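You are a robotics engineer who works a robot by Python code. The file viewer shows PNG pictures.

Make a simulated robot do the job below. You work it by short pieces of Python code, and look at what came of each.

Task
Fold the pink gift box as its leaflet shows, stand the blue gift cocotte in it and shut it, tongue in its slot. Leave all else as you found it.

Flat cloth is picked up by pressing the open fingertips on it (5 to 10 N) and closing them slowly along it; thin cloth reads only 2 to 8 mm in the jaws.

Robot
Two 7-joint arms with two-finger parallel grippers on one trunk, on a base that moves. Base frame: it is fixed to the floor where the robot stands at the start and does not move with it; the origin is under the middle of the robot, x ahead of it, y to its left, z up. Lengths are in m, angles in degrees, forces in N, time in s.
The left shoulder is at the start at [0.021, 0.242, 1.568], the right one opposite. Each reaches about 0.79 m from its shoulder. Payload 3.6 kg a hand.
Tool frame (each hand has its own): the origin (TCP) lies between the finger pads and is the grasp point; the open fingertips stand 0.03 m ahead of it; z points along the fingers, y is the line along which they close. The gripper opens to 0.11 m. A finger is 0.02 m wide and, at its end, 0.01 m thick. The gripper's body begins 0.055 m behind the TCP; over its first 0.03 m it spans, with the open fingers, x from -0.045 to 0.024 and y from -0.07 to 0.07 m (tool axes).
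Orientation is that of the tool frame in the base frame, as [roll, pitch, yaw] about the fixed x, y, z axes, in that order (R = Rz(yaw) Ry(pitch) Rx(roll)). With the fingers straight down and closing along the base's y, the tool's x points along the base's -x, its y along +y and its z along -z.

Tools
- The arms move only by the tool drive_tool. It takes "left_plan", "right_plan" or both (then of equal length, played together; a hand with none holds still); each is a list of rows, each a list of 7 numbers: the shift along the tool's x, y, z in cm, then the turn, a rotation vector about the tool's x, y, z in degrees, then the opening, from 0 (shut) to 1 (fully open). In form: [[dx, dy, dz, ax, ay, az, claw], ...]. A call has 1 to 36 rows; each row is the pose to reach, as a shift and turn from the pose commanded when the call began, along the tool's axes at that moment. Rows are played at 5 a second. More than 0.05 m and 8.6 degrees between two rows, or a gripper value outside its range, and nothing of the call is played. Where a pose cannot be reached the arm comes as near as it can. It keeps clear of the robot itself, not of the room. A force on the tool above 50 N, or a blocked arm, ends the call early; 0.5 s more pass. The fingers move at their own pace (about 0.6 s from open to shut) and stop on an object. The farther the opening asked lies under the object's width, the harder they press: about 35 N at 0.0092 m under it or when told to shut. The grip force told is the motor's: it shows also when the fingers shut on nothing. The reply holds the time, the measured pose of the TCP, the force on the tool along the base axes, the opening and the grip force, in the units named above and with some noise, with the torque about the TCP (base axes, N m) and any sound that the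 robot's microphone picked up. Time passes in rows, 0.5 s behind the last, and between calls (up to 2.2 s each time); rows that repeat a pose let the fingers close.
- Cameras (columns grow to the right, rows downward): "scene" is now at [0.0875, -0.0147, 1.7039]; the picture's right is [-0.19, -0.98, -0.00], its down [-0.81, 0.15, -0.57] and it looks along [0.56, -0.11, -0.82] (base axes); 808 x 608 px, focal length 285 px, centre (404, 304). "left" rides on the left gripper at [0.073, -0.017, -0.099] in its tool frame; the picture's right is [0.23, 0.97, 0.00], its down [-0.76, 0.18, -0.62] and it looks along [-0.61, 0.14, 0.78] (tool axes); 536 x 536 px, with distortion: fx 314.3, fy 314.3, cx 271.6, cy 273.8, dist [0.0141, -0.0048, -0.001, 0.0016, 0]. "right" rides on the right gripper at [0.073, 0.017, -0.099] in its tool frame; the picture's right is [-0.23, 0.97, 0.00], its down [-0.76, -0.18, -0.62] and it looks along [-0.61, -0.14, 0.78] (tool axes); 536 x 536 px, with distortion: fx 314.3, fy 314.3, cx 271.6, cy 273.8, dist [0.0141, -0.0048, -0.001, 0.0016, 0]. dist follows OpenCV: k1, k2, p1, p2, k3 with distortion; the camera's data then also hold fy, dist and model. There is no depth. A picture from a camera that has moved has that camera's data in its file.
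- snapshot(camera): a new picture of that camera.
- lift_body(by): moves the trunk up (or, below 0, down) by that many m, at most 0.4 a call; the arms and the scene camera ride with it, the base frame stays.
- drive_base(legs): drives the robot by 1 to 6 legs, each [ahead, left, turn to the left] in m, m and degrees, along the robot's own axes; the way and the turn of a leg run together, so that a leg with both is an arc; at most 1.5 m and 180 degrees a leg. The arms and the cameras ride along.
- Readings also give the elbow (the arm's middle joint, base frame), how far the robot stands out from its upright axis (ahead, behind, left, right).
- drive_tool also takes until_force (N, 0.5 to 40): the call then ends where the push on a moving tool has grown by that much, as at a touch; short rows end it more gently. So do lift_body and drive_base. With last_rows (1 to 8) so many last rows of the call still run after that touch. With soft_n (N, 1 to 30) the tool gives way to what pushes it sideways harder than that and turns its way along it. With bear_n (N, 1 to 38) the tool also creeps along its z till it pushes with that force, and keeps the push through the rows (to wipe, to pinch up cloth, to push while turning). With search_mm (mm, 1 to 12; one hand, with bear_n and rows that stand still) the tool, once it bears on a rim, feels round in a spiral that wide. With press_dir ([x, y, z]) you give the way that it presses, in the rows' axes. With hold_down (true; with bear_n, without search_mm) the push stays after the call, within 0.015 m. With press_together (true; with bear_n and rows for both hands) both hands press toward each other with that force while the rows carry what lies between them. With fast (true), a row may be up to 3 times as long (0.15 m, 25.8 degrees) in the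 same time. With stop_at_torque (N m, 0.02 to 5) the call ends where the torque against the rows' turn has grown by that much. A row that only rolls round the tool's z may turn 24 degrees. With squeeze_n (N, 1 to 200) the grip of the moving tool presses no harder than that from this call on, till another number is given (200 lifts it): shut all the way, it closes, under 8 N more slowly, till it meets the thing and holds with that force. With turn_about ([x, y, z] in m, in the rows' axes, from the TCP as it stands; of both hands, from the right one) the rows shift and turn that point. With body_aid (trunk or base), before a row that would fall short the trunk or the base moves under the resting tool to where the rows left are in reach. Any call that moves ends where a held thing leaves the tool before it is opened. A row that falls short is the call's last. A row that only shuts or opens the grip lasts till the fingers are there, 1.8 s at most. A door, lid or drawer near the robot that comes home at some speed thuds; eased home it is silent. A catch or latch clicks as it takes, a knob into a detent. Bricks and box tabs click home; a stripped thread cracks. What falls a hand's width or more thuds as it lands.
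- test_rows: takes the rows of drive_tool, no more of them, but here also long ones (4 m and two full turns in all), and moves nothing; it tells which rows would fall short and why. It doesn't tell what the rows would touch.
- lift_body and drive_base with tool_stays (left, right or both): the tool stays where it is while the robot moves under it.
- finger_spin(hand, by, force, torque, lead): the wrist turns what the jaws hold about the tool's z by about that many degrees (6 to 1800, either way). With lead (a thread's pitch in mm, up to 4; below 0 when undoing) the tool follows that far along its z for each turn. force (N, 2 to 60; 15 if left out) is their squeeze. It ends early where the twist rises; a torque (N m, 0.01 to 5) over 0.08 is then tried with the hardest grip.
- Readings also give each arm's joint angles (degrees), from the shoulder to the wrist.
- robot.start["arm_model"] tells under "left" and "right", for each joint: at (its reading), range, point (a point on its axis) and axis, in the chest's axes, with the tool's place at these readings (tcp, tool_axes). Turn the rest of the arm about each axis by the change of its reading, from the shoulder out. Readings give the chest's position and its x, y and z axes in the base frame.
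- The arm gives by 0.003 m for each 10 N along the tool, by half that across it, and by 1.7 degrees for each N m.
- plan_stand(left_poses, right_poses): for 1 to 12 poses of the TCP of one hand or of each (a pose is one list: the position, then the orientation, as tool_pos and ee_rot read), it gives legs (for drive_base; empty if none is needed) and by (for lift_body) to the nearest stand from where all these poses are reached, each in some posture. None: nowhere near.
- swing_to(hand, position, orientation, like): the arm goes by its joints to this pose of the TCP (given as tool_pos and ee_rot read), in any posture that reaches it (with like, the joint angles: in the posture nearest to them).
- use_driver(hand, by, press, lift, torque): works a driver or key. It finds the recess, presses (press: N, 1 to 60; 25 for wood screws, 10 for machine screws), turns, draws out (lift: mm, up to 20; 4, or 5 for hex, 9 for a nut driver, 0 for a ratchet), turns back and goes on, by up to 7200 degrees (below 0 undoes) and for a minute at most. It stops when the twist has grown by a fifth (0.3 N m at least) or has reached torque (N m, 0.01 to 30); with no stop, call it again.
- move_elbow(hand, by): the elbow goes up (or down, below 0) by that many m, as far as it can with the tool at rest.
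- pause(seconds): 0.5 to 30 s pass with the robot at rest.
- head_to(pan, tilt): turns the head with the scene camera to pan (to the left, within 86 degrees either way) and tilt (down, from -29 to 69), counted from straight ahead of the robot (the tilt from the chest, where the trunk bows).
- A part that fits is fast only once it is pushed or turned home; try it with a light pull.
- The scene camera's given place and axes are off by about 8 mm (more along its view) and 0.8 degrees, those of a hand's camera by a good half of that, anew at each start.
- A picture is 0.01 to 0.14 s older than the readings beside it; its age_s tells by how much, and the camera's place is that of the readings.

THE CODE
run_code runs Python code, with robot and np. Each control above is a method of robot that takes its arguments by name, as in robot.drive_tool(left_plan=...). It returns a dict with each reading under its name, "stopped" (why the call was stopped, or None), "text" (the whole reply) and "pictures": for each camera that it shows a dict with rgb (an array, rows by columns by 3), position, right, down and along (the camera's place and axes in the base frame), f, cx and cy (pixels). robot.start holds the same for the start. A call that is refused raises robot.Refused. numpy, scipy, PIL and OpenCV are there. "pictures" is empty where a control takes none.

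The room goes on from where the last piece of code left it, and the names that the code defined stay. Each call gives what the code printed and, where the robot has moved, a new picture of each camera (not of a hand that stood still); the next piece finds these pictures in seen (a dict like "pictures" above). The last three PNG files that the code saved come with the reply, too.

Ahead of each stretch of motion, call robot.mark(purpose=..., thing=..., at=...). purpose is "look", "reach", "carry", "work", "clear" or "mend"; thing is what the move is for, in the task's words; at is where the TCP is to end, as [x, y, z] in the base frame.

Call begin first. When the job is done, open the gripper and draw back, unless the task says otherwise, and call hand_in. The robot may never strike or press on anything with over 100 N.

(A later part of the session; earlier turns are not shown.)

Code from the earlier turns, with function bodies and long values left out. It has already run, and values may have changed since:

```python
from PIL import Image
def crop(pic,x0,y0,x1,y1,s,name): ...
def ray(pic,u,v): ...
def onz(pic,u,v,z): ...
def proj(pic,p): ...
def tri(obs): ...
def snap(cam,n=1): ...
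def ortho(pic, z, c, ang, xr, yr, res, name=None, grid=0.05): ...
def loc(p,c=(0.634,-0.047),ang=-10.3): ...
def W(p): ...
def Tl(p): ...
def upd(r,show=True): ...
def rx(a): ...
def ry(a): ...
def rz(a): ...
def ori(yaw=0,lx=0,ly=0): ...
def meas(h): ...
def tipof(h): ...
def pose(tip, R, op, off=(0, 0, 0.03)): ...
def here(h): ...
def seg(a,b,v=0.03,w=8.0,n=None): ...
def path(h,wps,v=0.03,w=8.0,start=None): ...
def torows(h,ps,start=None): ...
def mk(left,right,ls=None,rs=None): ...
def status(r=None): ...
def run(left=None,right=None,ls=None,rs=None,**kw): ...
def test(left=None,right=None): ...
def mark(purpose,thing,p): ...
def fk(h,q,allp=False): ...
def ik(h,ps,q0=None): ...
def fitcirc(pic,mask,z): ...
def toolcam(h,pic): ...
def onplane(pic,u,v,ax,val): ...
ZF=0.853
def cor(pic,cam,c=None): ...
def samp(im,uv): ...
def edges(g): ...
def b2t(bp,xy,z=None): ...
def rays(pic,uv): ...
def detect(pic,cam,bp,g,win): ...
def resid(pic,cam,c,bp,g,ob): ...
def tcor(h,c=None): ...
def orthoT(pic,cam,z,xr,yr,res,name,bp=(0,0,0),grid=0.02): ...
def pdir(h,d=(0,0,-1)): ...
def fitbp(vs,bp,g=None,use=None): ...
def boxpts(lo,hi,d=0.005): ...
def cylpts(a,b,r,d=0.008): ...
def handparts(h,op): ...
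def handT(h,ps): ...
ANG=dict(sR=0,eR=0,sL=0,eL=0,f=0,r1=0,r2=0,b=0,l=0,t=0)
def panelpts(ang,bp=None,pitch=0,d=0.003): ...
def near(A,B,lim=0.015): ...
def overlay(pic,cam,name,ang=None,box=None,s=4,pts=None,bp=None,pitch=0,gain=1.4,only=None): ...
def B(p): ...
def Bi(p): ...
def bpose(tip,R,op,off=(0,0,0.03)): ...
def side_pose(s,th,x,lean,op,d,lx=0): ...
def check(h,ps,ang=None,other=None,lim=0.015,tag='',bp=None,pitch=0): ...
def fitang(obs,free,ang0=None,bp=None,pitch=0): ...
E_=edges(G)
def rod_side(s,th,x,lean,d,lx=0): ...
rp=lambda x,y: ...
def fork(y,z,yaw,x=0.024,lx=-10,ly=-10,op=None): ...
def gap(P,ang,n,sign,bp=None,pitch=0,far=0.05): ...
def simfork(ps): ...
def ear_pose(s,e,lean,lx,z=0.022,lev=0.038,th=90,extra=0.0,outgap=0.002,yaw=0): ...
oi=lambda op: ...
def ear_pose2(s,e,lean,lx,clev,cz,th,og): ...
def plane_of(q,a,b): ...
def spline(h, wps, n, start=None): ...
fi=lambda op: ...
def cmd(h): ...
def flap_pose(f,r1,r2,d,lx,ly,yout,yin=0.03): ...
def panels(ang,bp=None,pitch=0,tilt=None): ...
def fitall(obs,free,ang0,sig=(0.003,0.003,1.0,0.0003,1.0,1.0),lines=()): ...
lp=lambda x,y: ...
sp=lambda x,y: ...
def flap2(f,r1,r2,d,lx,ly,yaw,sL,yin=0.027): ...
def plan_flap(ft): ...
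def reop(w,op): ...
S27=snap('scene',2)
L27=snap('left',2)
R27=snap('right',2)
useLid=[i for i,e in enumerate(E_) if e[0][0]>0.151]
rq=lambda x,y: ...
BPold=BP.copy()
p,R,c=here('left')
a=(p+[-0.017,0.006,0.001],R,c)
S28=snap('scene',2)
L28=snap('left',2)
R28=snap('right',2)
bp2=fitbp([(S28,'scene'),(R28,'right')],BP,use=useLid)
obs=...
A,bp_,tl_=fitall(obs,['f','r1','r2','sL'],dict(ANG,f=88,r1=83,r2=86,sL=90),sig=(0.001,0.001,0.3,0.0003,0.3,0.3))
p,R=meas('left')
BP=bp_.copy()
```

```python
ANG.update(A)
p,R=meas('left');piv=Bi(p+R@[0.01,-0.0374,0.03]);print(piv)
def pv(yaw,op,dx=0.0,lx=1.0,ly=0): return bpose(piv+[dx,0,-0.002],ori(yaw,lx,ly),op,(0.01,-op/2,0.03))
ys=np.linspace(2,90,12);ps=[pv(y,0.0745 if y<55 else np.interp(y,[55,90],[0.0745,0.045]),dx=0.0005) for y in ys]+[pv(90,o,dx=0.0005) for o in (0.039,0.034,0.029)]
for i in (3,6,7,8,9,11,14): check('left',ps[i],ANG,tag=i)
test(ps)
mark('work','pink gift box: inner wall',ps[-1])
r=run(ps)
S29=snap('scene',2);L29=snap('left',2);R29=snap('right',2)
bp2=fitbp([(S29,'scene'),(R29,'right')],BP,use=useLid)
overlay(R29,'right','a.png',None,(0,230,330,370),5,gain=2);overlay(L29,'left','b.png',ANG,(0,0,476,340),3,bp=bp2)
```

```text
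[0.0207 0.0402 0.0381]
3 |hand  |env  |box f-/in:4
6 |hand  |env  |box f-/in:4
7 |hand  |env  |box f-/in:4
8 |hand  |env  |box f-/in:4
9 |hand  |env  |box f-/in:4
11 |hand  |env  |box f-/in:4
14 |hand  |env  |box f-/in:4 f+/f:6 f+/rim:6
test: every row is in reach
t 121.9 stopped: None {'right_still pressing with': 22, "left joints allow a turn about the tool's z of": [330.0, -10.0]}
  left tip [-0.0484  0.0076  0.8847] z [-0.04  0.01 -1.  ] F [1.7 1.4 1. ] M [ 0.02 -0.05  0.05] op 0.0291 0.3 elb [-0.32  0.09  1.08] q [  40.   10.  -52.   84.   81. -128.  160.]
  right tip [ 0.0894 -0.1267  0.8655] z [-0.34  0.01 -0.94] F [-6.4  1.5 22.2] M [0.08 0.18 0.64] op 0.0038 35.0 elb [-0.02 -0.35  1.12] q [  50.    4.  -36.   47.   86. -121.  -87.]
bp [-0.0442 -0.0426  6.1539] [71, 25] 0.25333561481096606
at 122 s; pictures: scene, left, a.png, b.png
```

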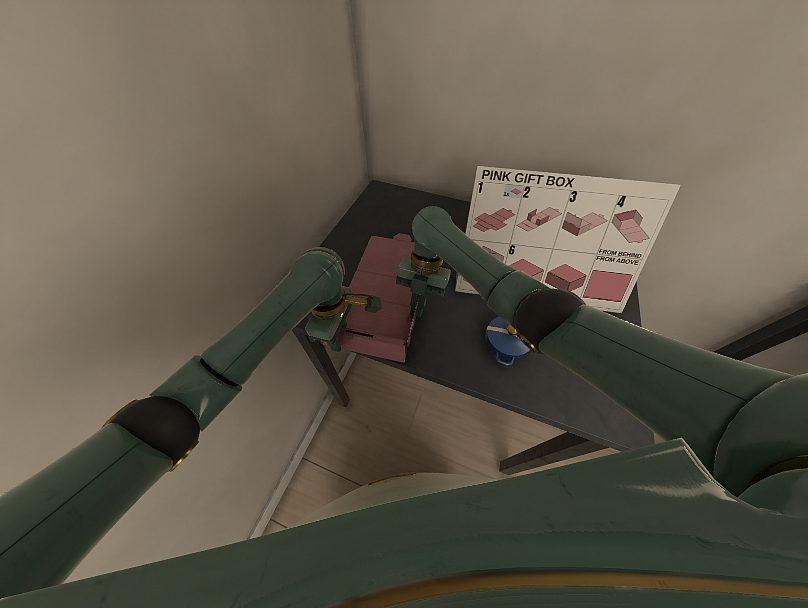

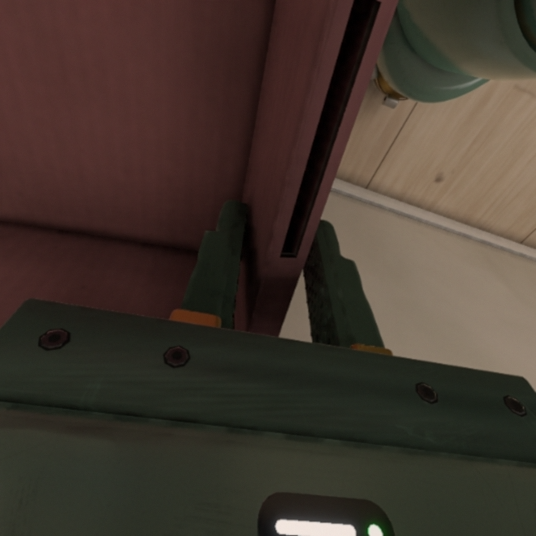

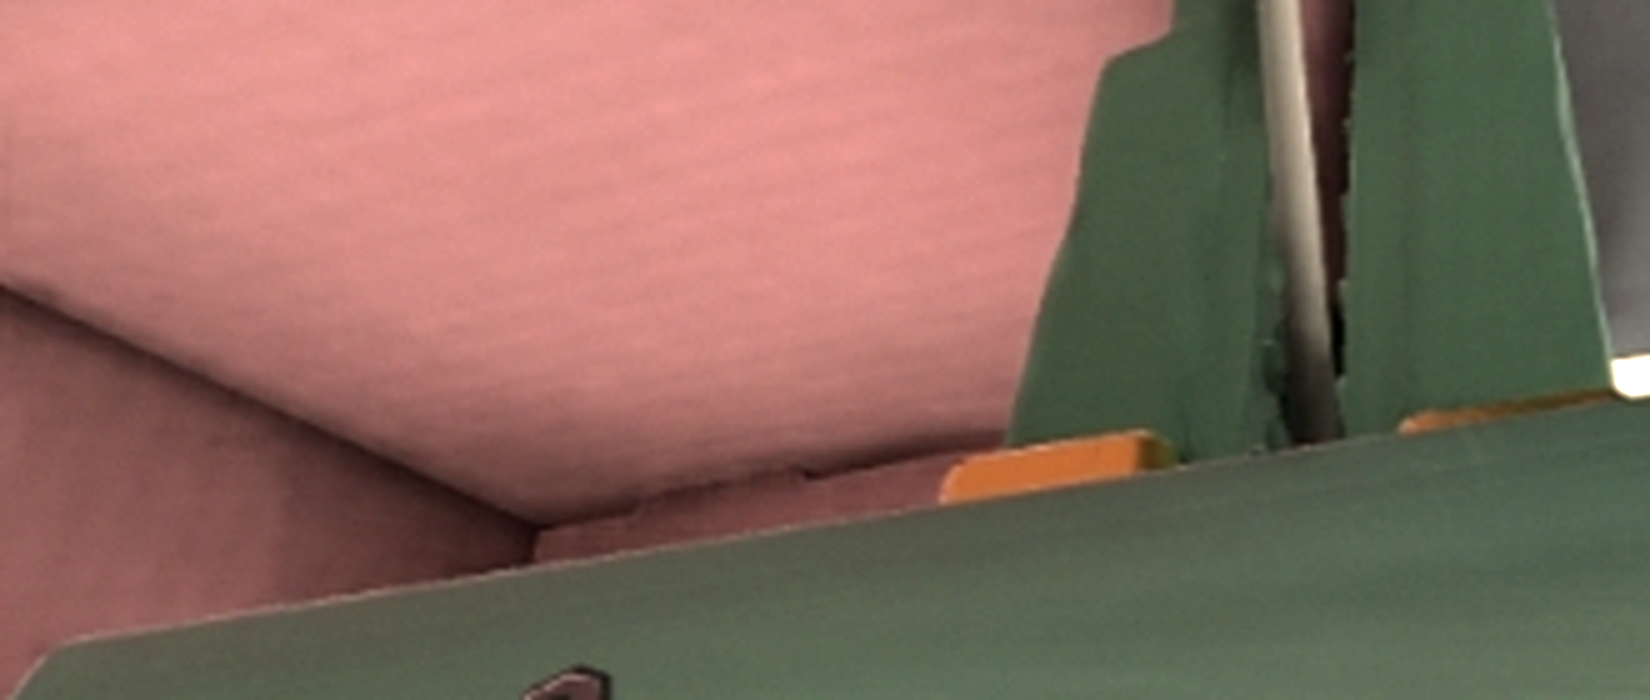

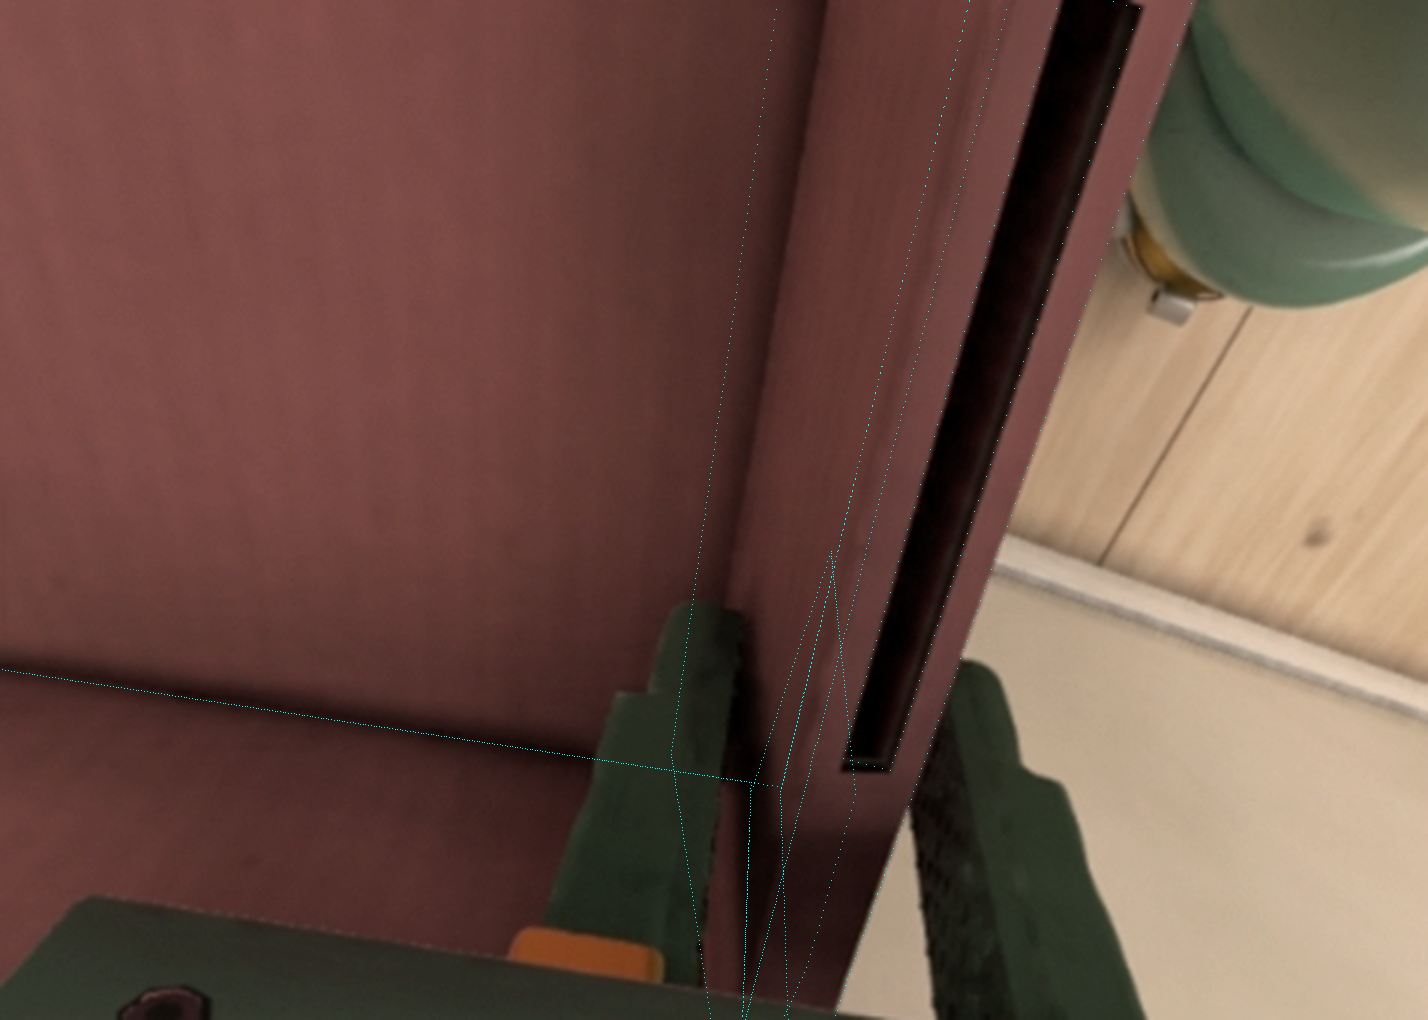

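```python
BP=bp2.copy();t=Bi(tipof('left'));print(t)
ps=[bpose([0.0053,t[1],t[2]],ori(90,0.5,0),o) for o in (0.024,0.019,0.014,0.008,0.004,0.004)]
mark('work','pink gift box: inner wall',ps[-1])
r=run(ps,squeeze_n=30);print(r['text'][-300:])
S30=snap('scene',2);L30=snap('left',2);R30=snap('right',2)
A=dict(ANG,f=90,r1=90,r2=90,sL=90)
overlay(R30,'right','a.png',None,(0,230,330,370),5,gain=2);overlay(L30,'left','b.png',A,(100,0,436,340),4,gain=2)
```

```text
[0.0013 0.0504 0.0332]
t 123.7 stopped: None {'left_mean force': [2.54, 1.05, 0.24], 'right_mean force': [-6.14, 2.15, 22.18], 'right_still pressing with': 22, "left joints allow a turn about the tool's z of": [330.0, -30.0]}
  left tip [-0.0421  0.0076  0.8853] z [-0.  0. -1.] F [3.2 2.2 0.3] M [ 0.15 -0.19 -0.01] op 0.0133 35.2 elb [-0.32  0.08  1.08] q [  40.   11.  -51.   84.   78. -125.  159.]
  right tip [ 0.0897 -0.1267  0.8654] z [-0.34  0.01 -0.94] F [-6.1  1.8 21.4] M [0.13 0.09 0.72] op 0.0039 35.4 elb [-0.02 -0.35  1.12] q [  50.    4.  -36.   47.   86. -121.  -87.]
30.0]
trunk travel left (down, up): [-0.43, 0.333]
robot x, y, heading: [0.2032, -0.2493, 20.4]
stands out: [0.611, 0.316, 0.352, 0.322]
chest position: [0.2204, -0.241, 1.3171]
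chest axes: [[0.9385, 0.341, -0.0551], [-0.3415, 0.9399, -0.0008], [0.0515, 0.0196, 0.9985]]
head pan, tilt: [-10.8, 55.5]
at 124 s; pictures: scene, left, a.png, b.png
```

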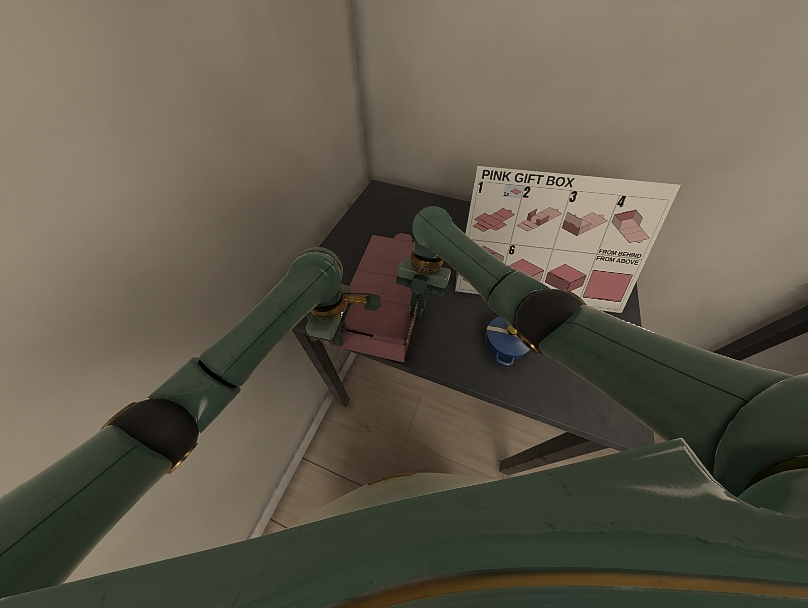

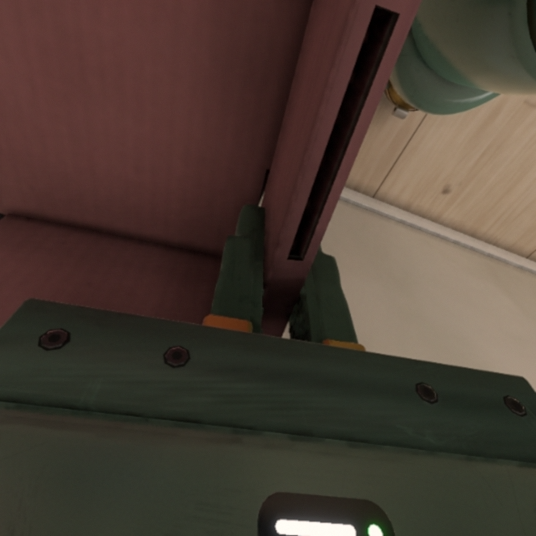

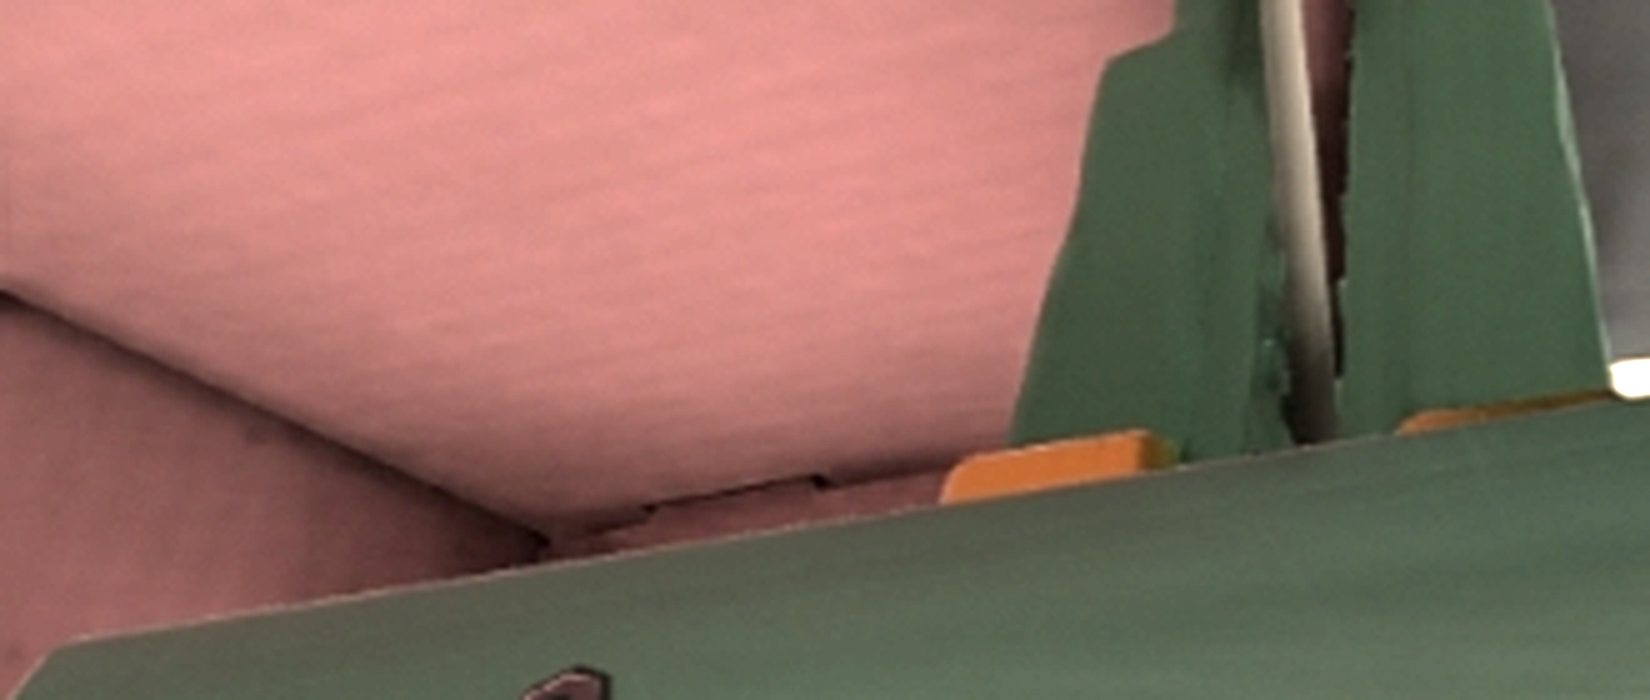

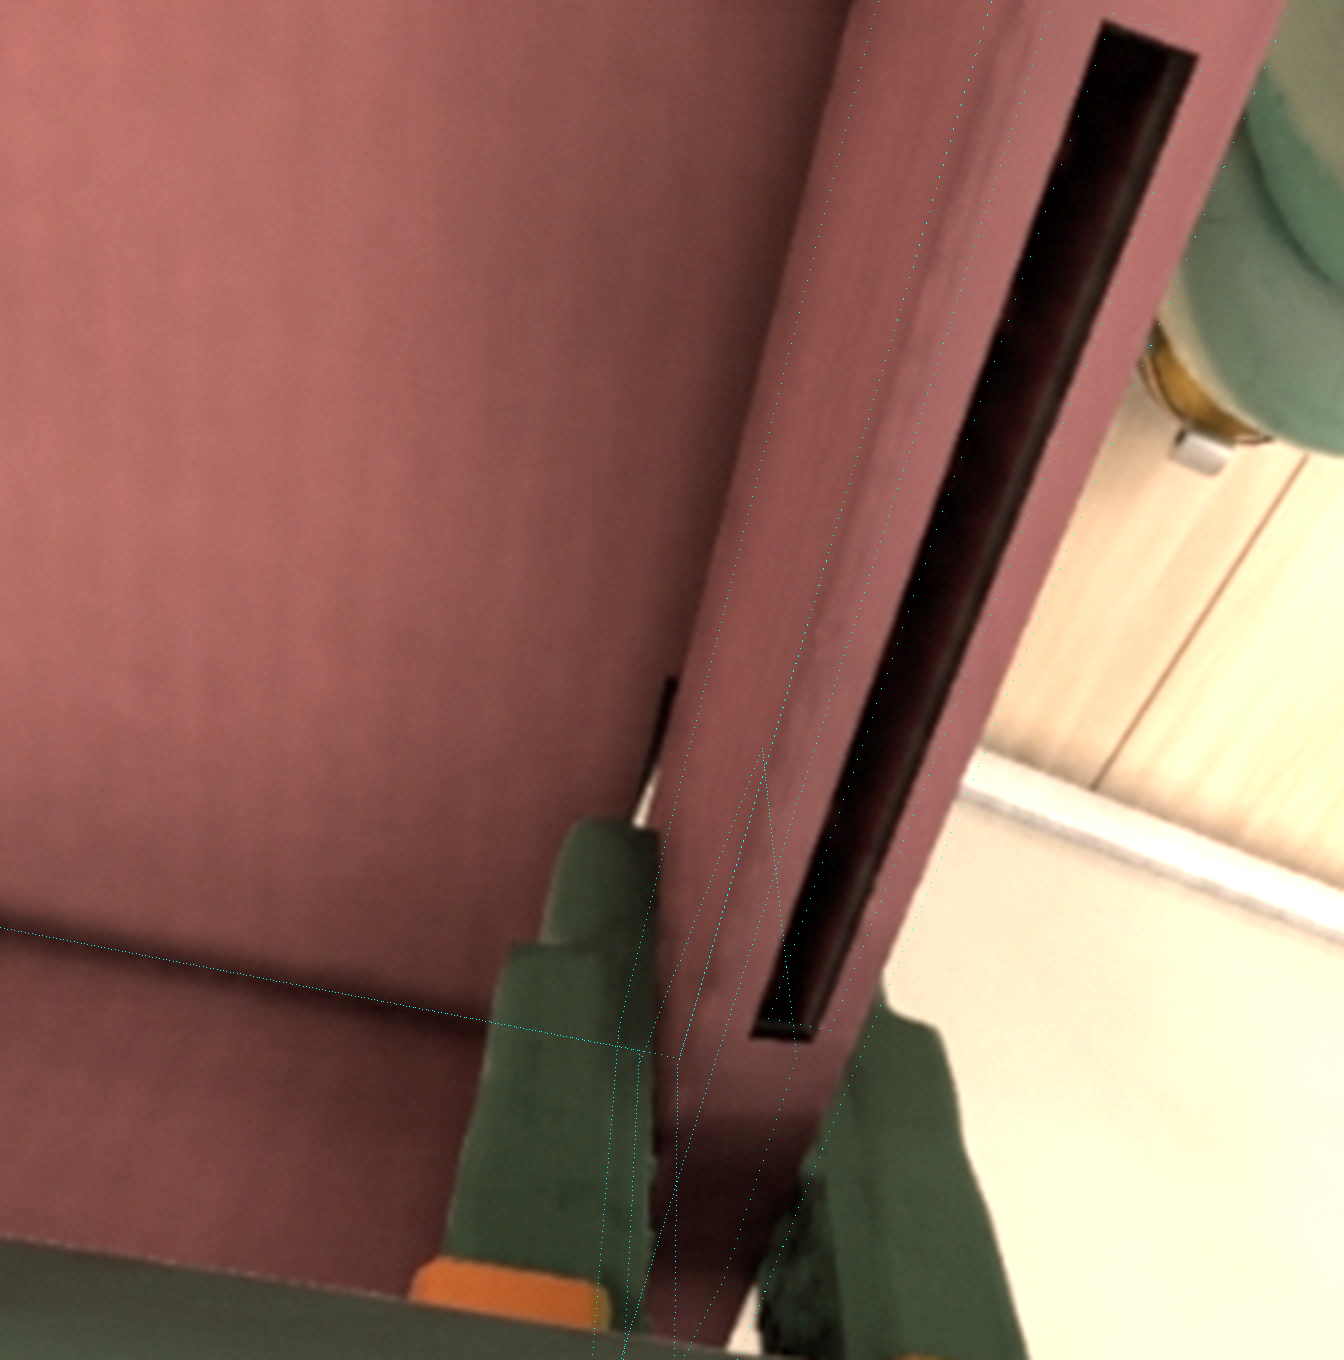

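```python
p,R,c=here('left');a=(p+[0,0,-0.016],R,c)
mark('work','pink gift box: inner wall',a)
r=run([here('left')]*2+seg(here('left'),a,n=6),squeeze_n=12,until_force=36);print(r['text'][-400:])
S31=snap('scene',2);L31=snap('left',2);R31=snap('right',2)
overlay(R31,'right','a.png',None,(0,230,330,370),5,gain=2);overlay(L31,'left','b.png',A,(100,0,436,340),4,gain=2)
```

```text
t 126.1 stopped: stopped in row 8 (left hand): the force on the tool changed by as much as was asked; the commanded pose now lies on the row's line, as far along as the tool got {'right_still pressing with': 22, "left joints allow a turn about the tool's z of": [330.0, -30.0], 'stopped in row 8 (left hand)': "the force on the tool changed by as much as was asked; the commanded pose now lies on the row's line, as far along as the tool got"}
  left tip [-0.0411  0.0066  0.8822] z [-0.    0.01 -1.  ] F [ 5.5 -1.6  0.1] M [ 0.22 -0.09 -0.18] op 0.0135 13.0 elb [-0.32  0.08  1.08] q [  40.   10.  -51.   83.   78. -125.  158.]
  right tip [ 0.0903 -0.1259  0.8644] z [-0.35  0.02 -0.94] F [-8.6 -0.8 27.4] M [0.22 0.29 0.69] op 0.0039 35.2 elb [-0.02 -0.35  1.12] q [  50.    4.  -36.   46.   86. -120.  -87.]
 heading: [0.2032, -0.2495, 20.3]
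stands out: [0.612, 0.316, 0.348, 0.322]
chest position: [0.2212, -0.2423, 1.3168]
chest axes: [[0.9387, 0.3404, -0.0548], [-0.3409, 0.9401, -0.0004], [0.0514, 0.019, 0.9985]]
head pan, tilt: [-10.8, 55.5]
stopped in row 8 (left hand): the force on the tool changed by as much as was asked; the commanded pose now lies on the row's line, as far along as the tool got
at 126 s; pictures: scene, left, a.png, b.png
```

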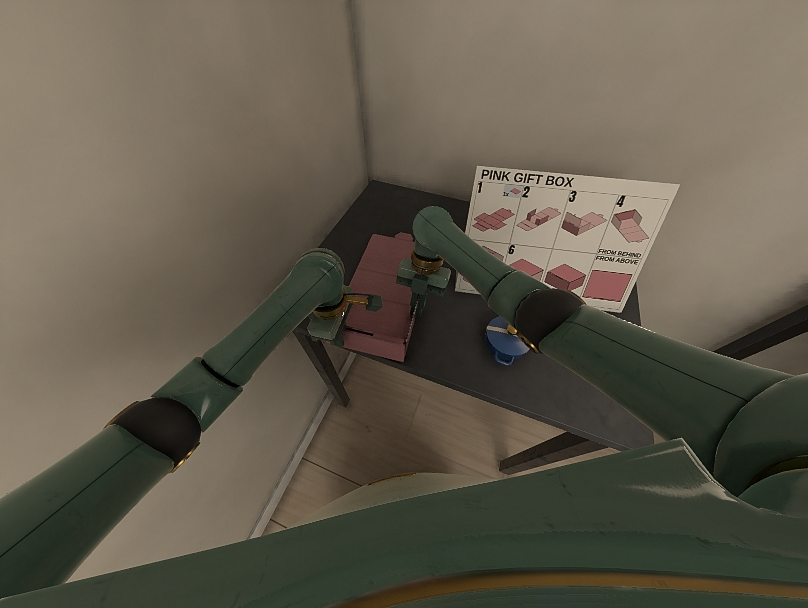

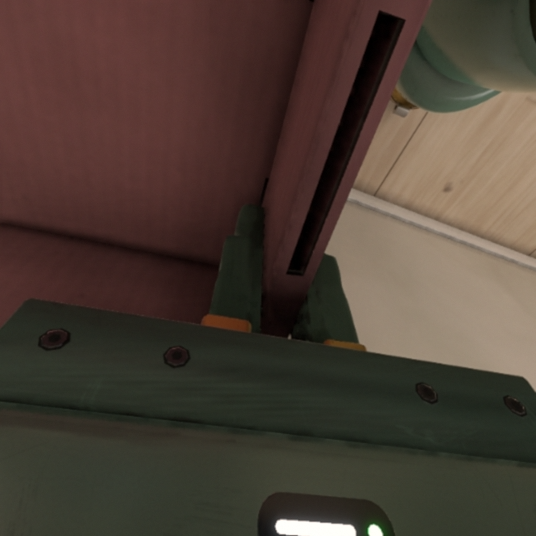

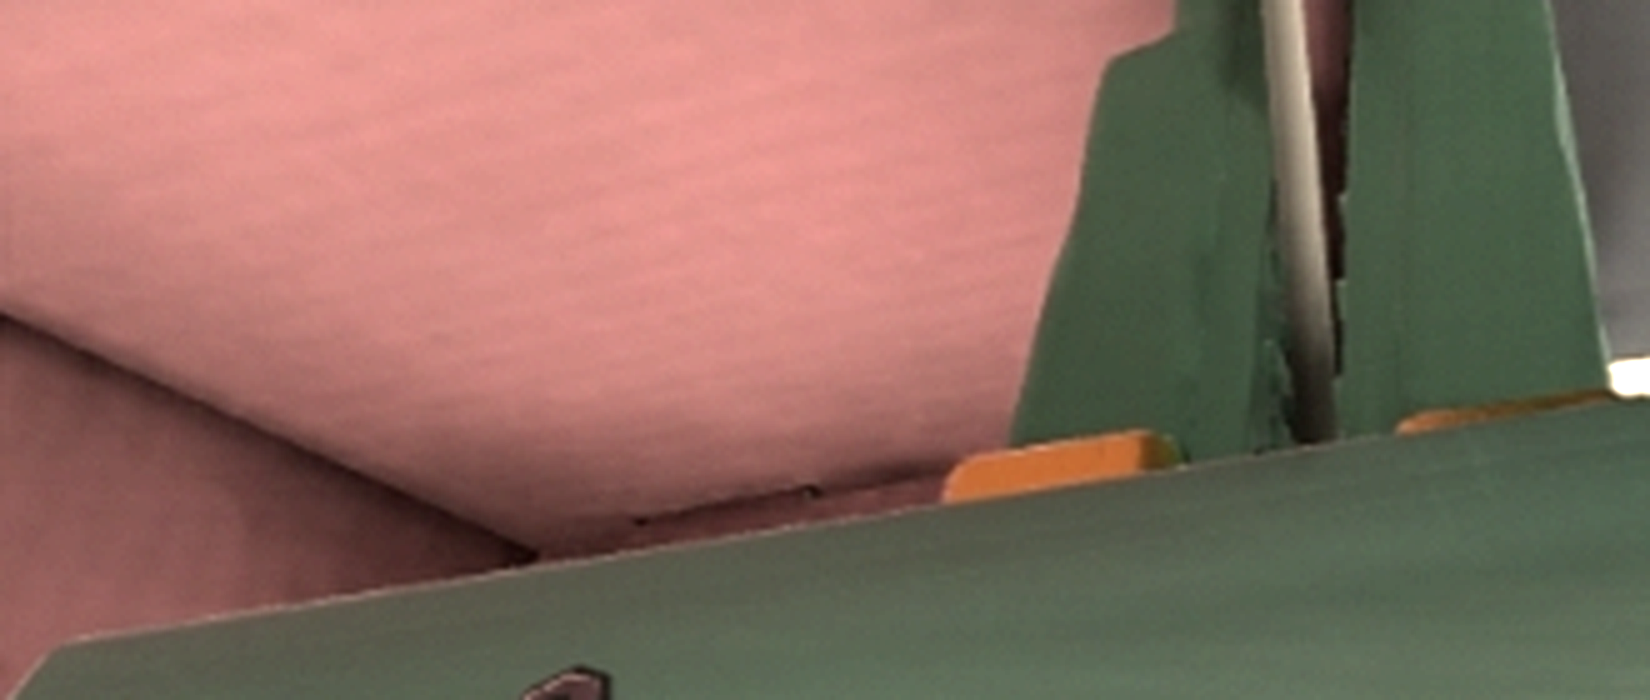

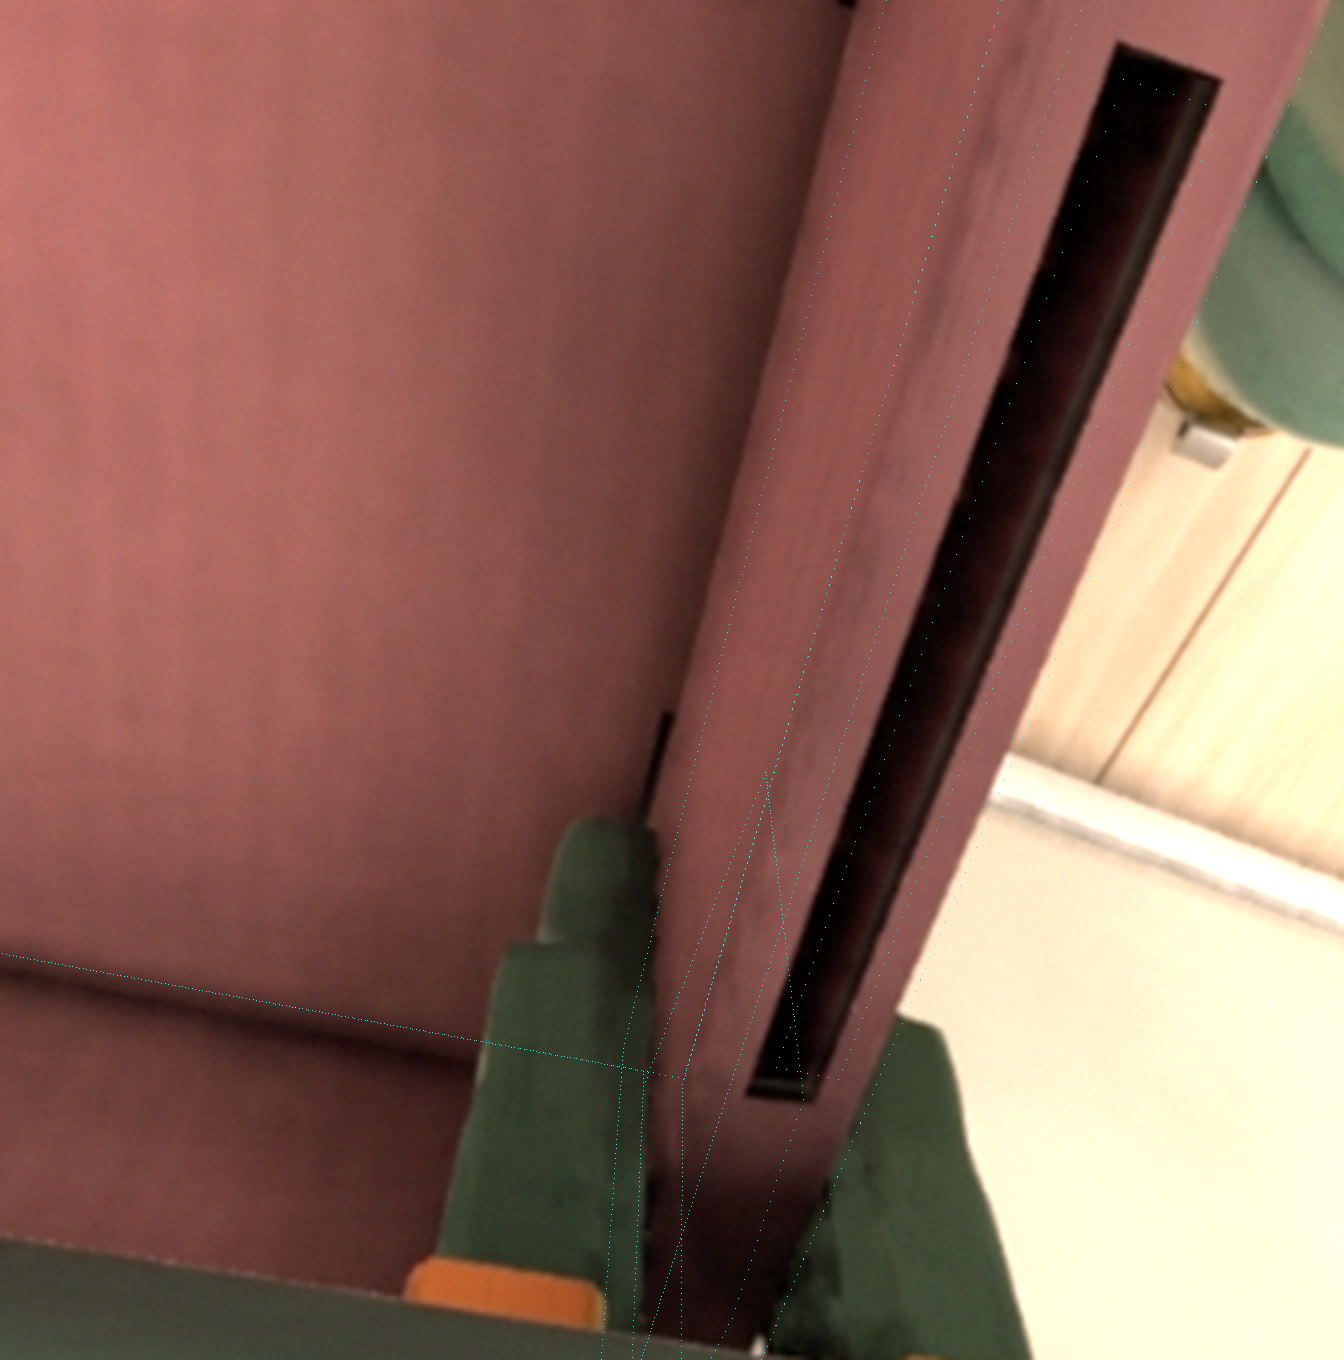

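```python
print(r['text'])
R31=snap('right',6);L31=snap('left',4)
def big(pic,box,s,gain): 
    x0,y0,x1,y1=box;return np.clip(np.array(Image.fromarray(pic['rgb'][y0:y1,x0:x1]).resize(((x1-x0)*s,(y1-y0)*s),Image.BICUBIC))*float(gain),0,255).astype(np.uint8)
Image.fromarray(np.concatenate([big(p,(90,312,210,348),12,3) for p in (R29,R30,R31)])).save('a.png')
Image.fromarray(np.concatenate([big(p,(250,0,330,215),5,3) for p in (L30,L31)],1)).save('b.png')
crop(S31,300,225,440,375,8,'c.png')
```

```text
time: 126.1
left_tool_pos: [0.5948, -0.0334, 0.9122]
left_ee_rot: [179.9, 0.4, -94.4]
left_ft_force: [5.1, -2.6, 0.1]
left_moment: [0.2, -0.13, -0.18]
left_opening: 0.0135
left_finger_force: 13.0
left_joint angles: [40.0, 10.1, -51.4, 83.2, 77.6, -124.6, 158.1]
left_elbow: [0.3375, 0.0908, 1.0791]
right_tool_pos: [0.7104, -0.1894, 0.8925]
right_ee_rot: [-178.4, 20.2, -8.8]
right_ft_force: [-8.6, 0.7, 27.4]
right_still pressing with: 22
right_moment: [0.27, 0.25, 0.69]
right_opening: 0.0039
right_finger_force: 35.2
right_joint angles: [49.7, 4.3, -36.3, 46.5, 86.1, -120.4, -87.2]
right_elbow: [0.5523, -0.3851, 1.1189]
left joints allow a turn about the tool's z of: [330.0, -30.0]
trunk travel left (down, up): [-0.43, 0.333]
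robot x, y, heading: [0.2032, -0.2495, 20.3]
stands out: [0.612, 0.316, 0.348, 0.322]
chest position: [0.2212, -0.2423, 1.3168]
chest axes: [[0.9387, 0.3404, -0.0548], [-0.3409, 0.9401, -0.0004], [0.0514, 0.019, 0.9985]]
head pan, tilt: [-10.8, 55.5]
stopped in row 8 (left hand): the force on the tool changed by as much as was asked; the commanded pose now lies on the row's line, as far along as the tool got
at 126 s; pictures: a.png, b.png, c.png
```

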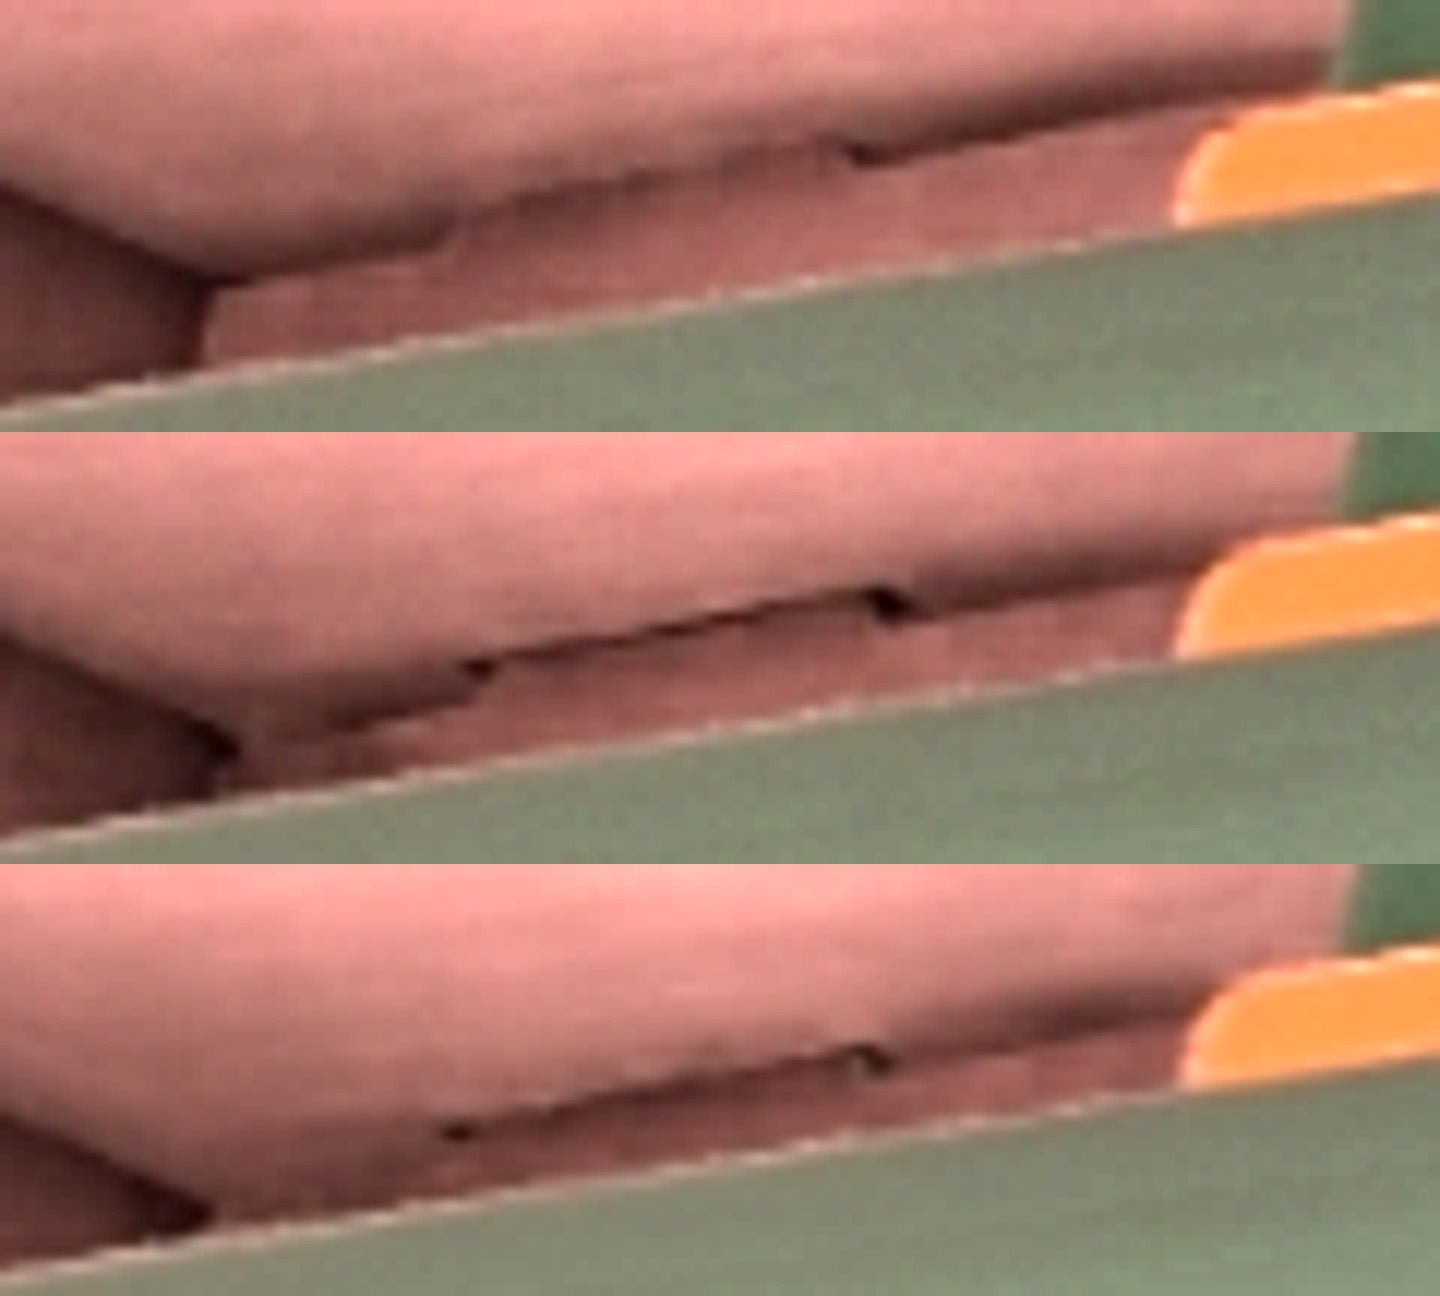

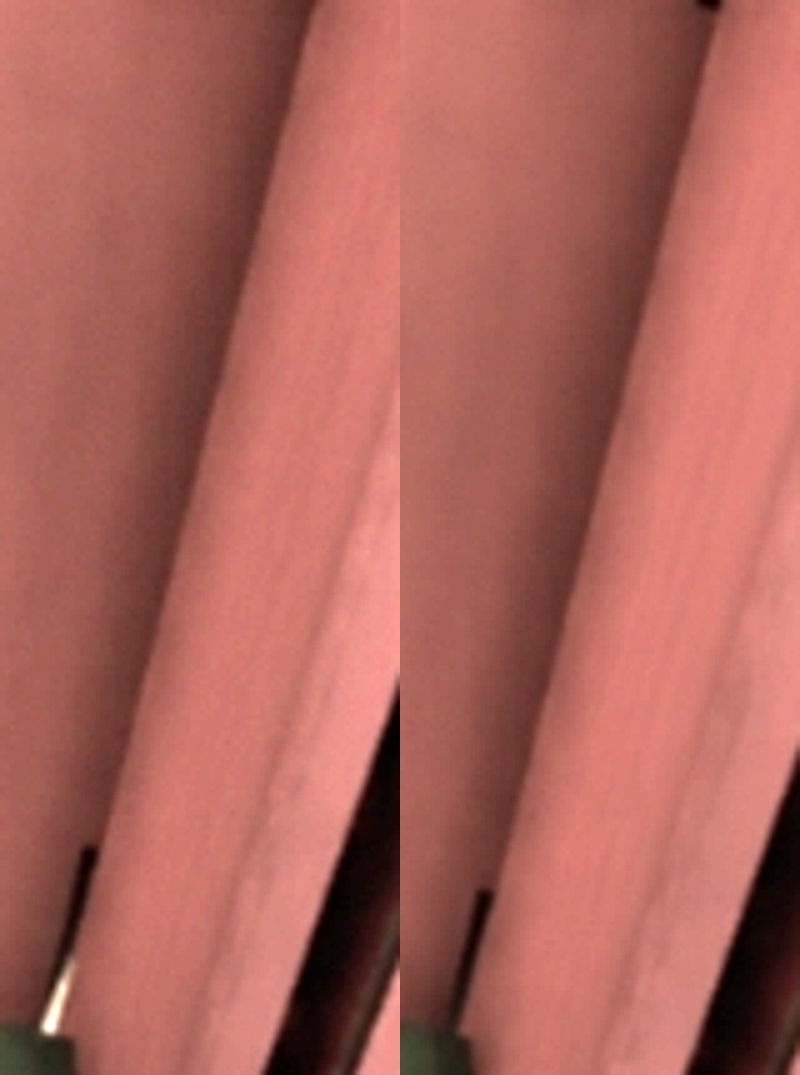

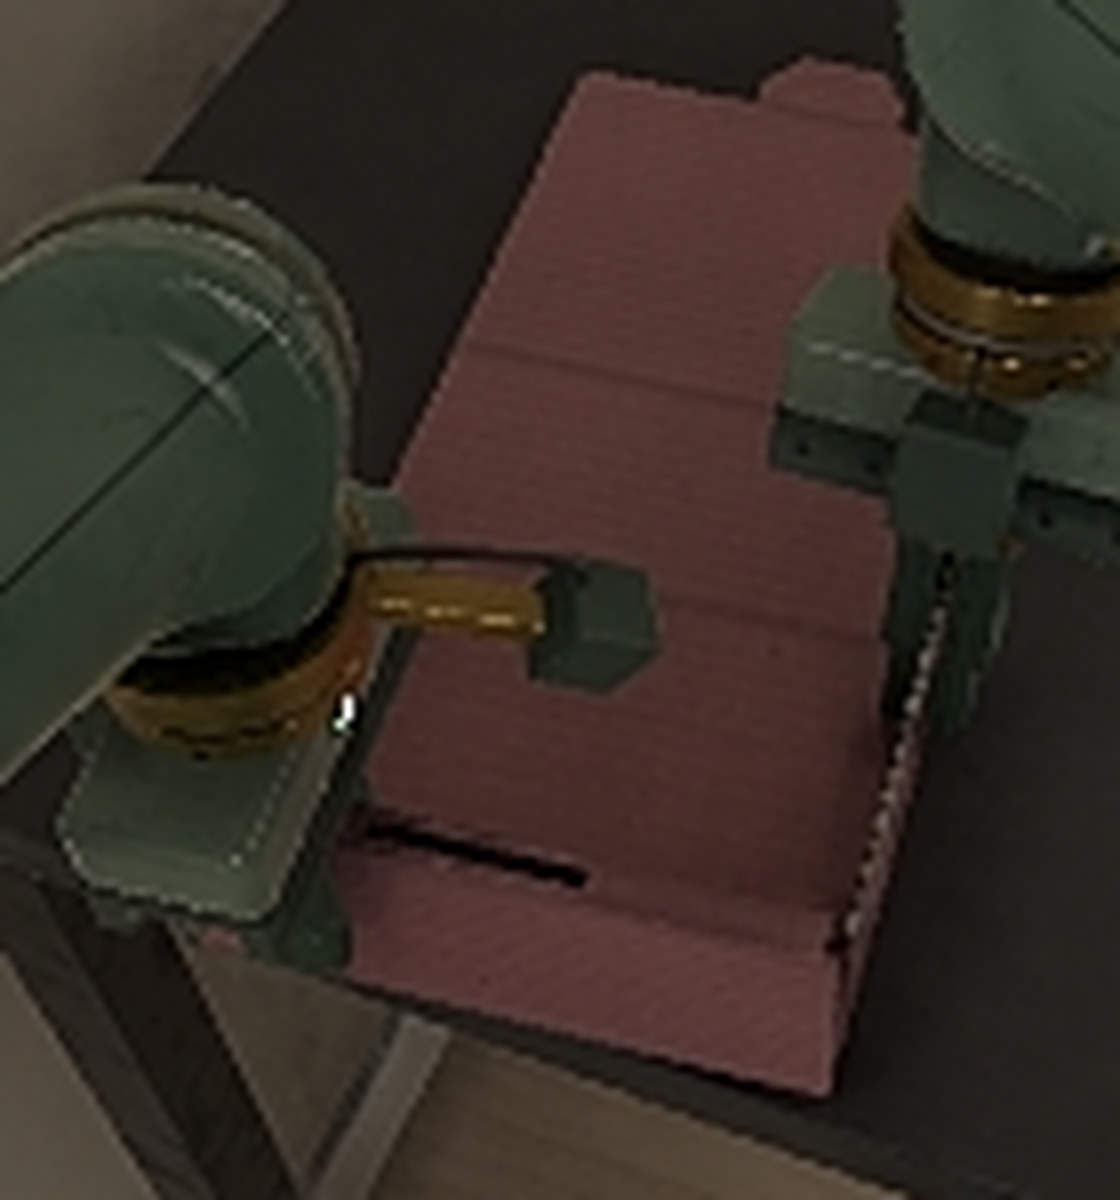

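```python
p,R,c=here('left');a=(p+[-0.0015,0,-0.019],R,c)
mark('work','pink gift box: inner wall',a)
r=run(seg(here('left'),a,n=7),squeeze_n=9)
R32=snap('right',6);L32=snap('left',4)
Image.fromarray(np.concatenate([big(p,(90,312,210,348),12,3) for p in (R30,R31,R32)])).save('a.png')
```

```text
t 128.1 stopped: None {'right_still pressing with': 22, "left joints allow a turn about the tool's z of": [330.0, -30.0]}
  left tip [-0.0426  0.0064  0.8702] z [-0.  0. -1.] F [ 7.6  0.6 13. ] M [ 0.08 -0.05 -0.16] op 0.0138 9.5 elb [-0.32  0.08  1.07] q [  39.   10.  -52.   82.   75. -121.  156.]
  right tip [ 0.0902 -0.1258  0.8642] z [-0.34  0.01 -0.94] F [-3.5  4.3 21.6] M [-0.1  -0.2   0.79] op 0.0039 34.9 elb [-0.02 -0.35  1.12] q [  50.    4.  -37.   47.   86. -121.  -86.]
at 128 s; pictures: scene, left, a.png
```

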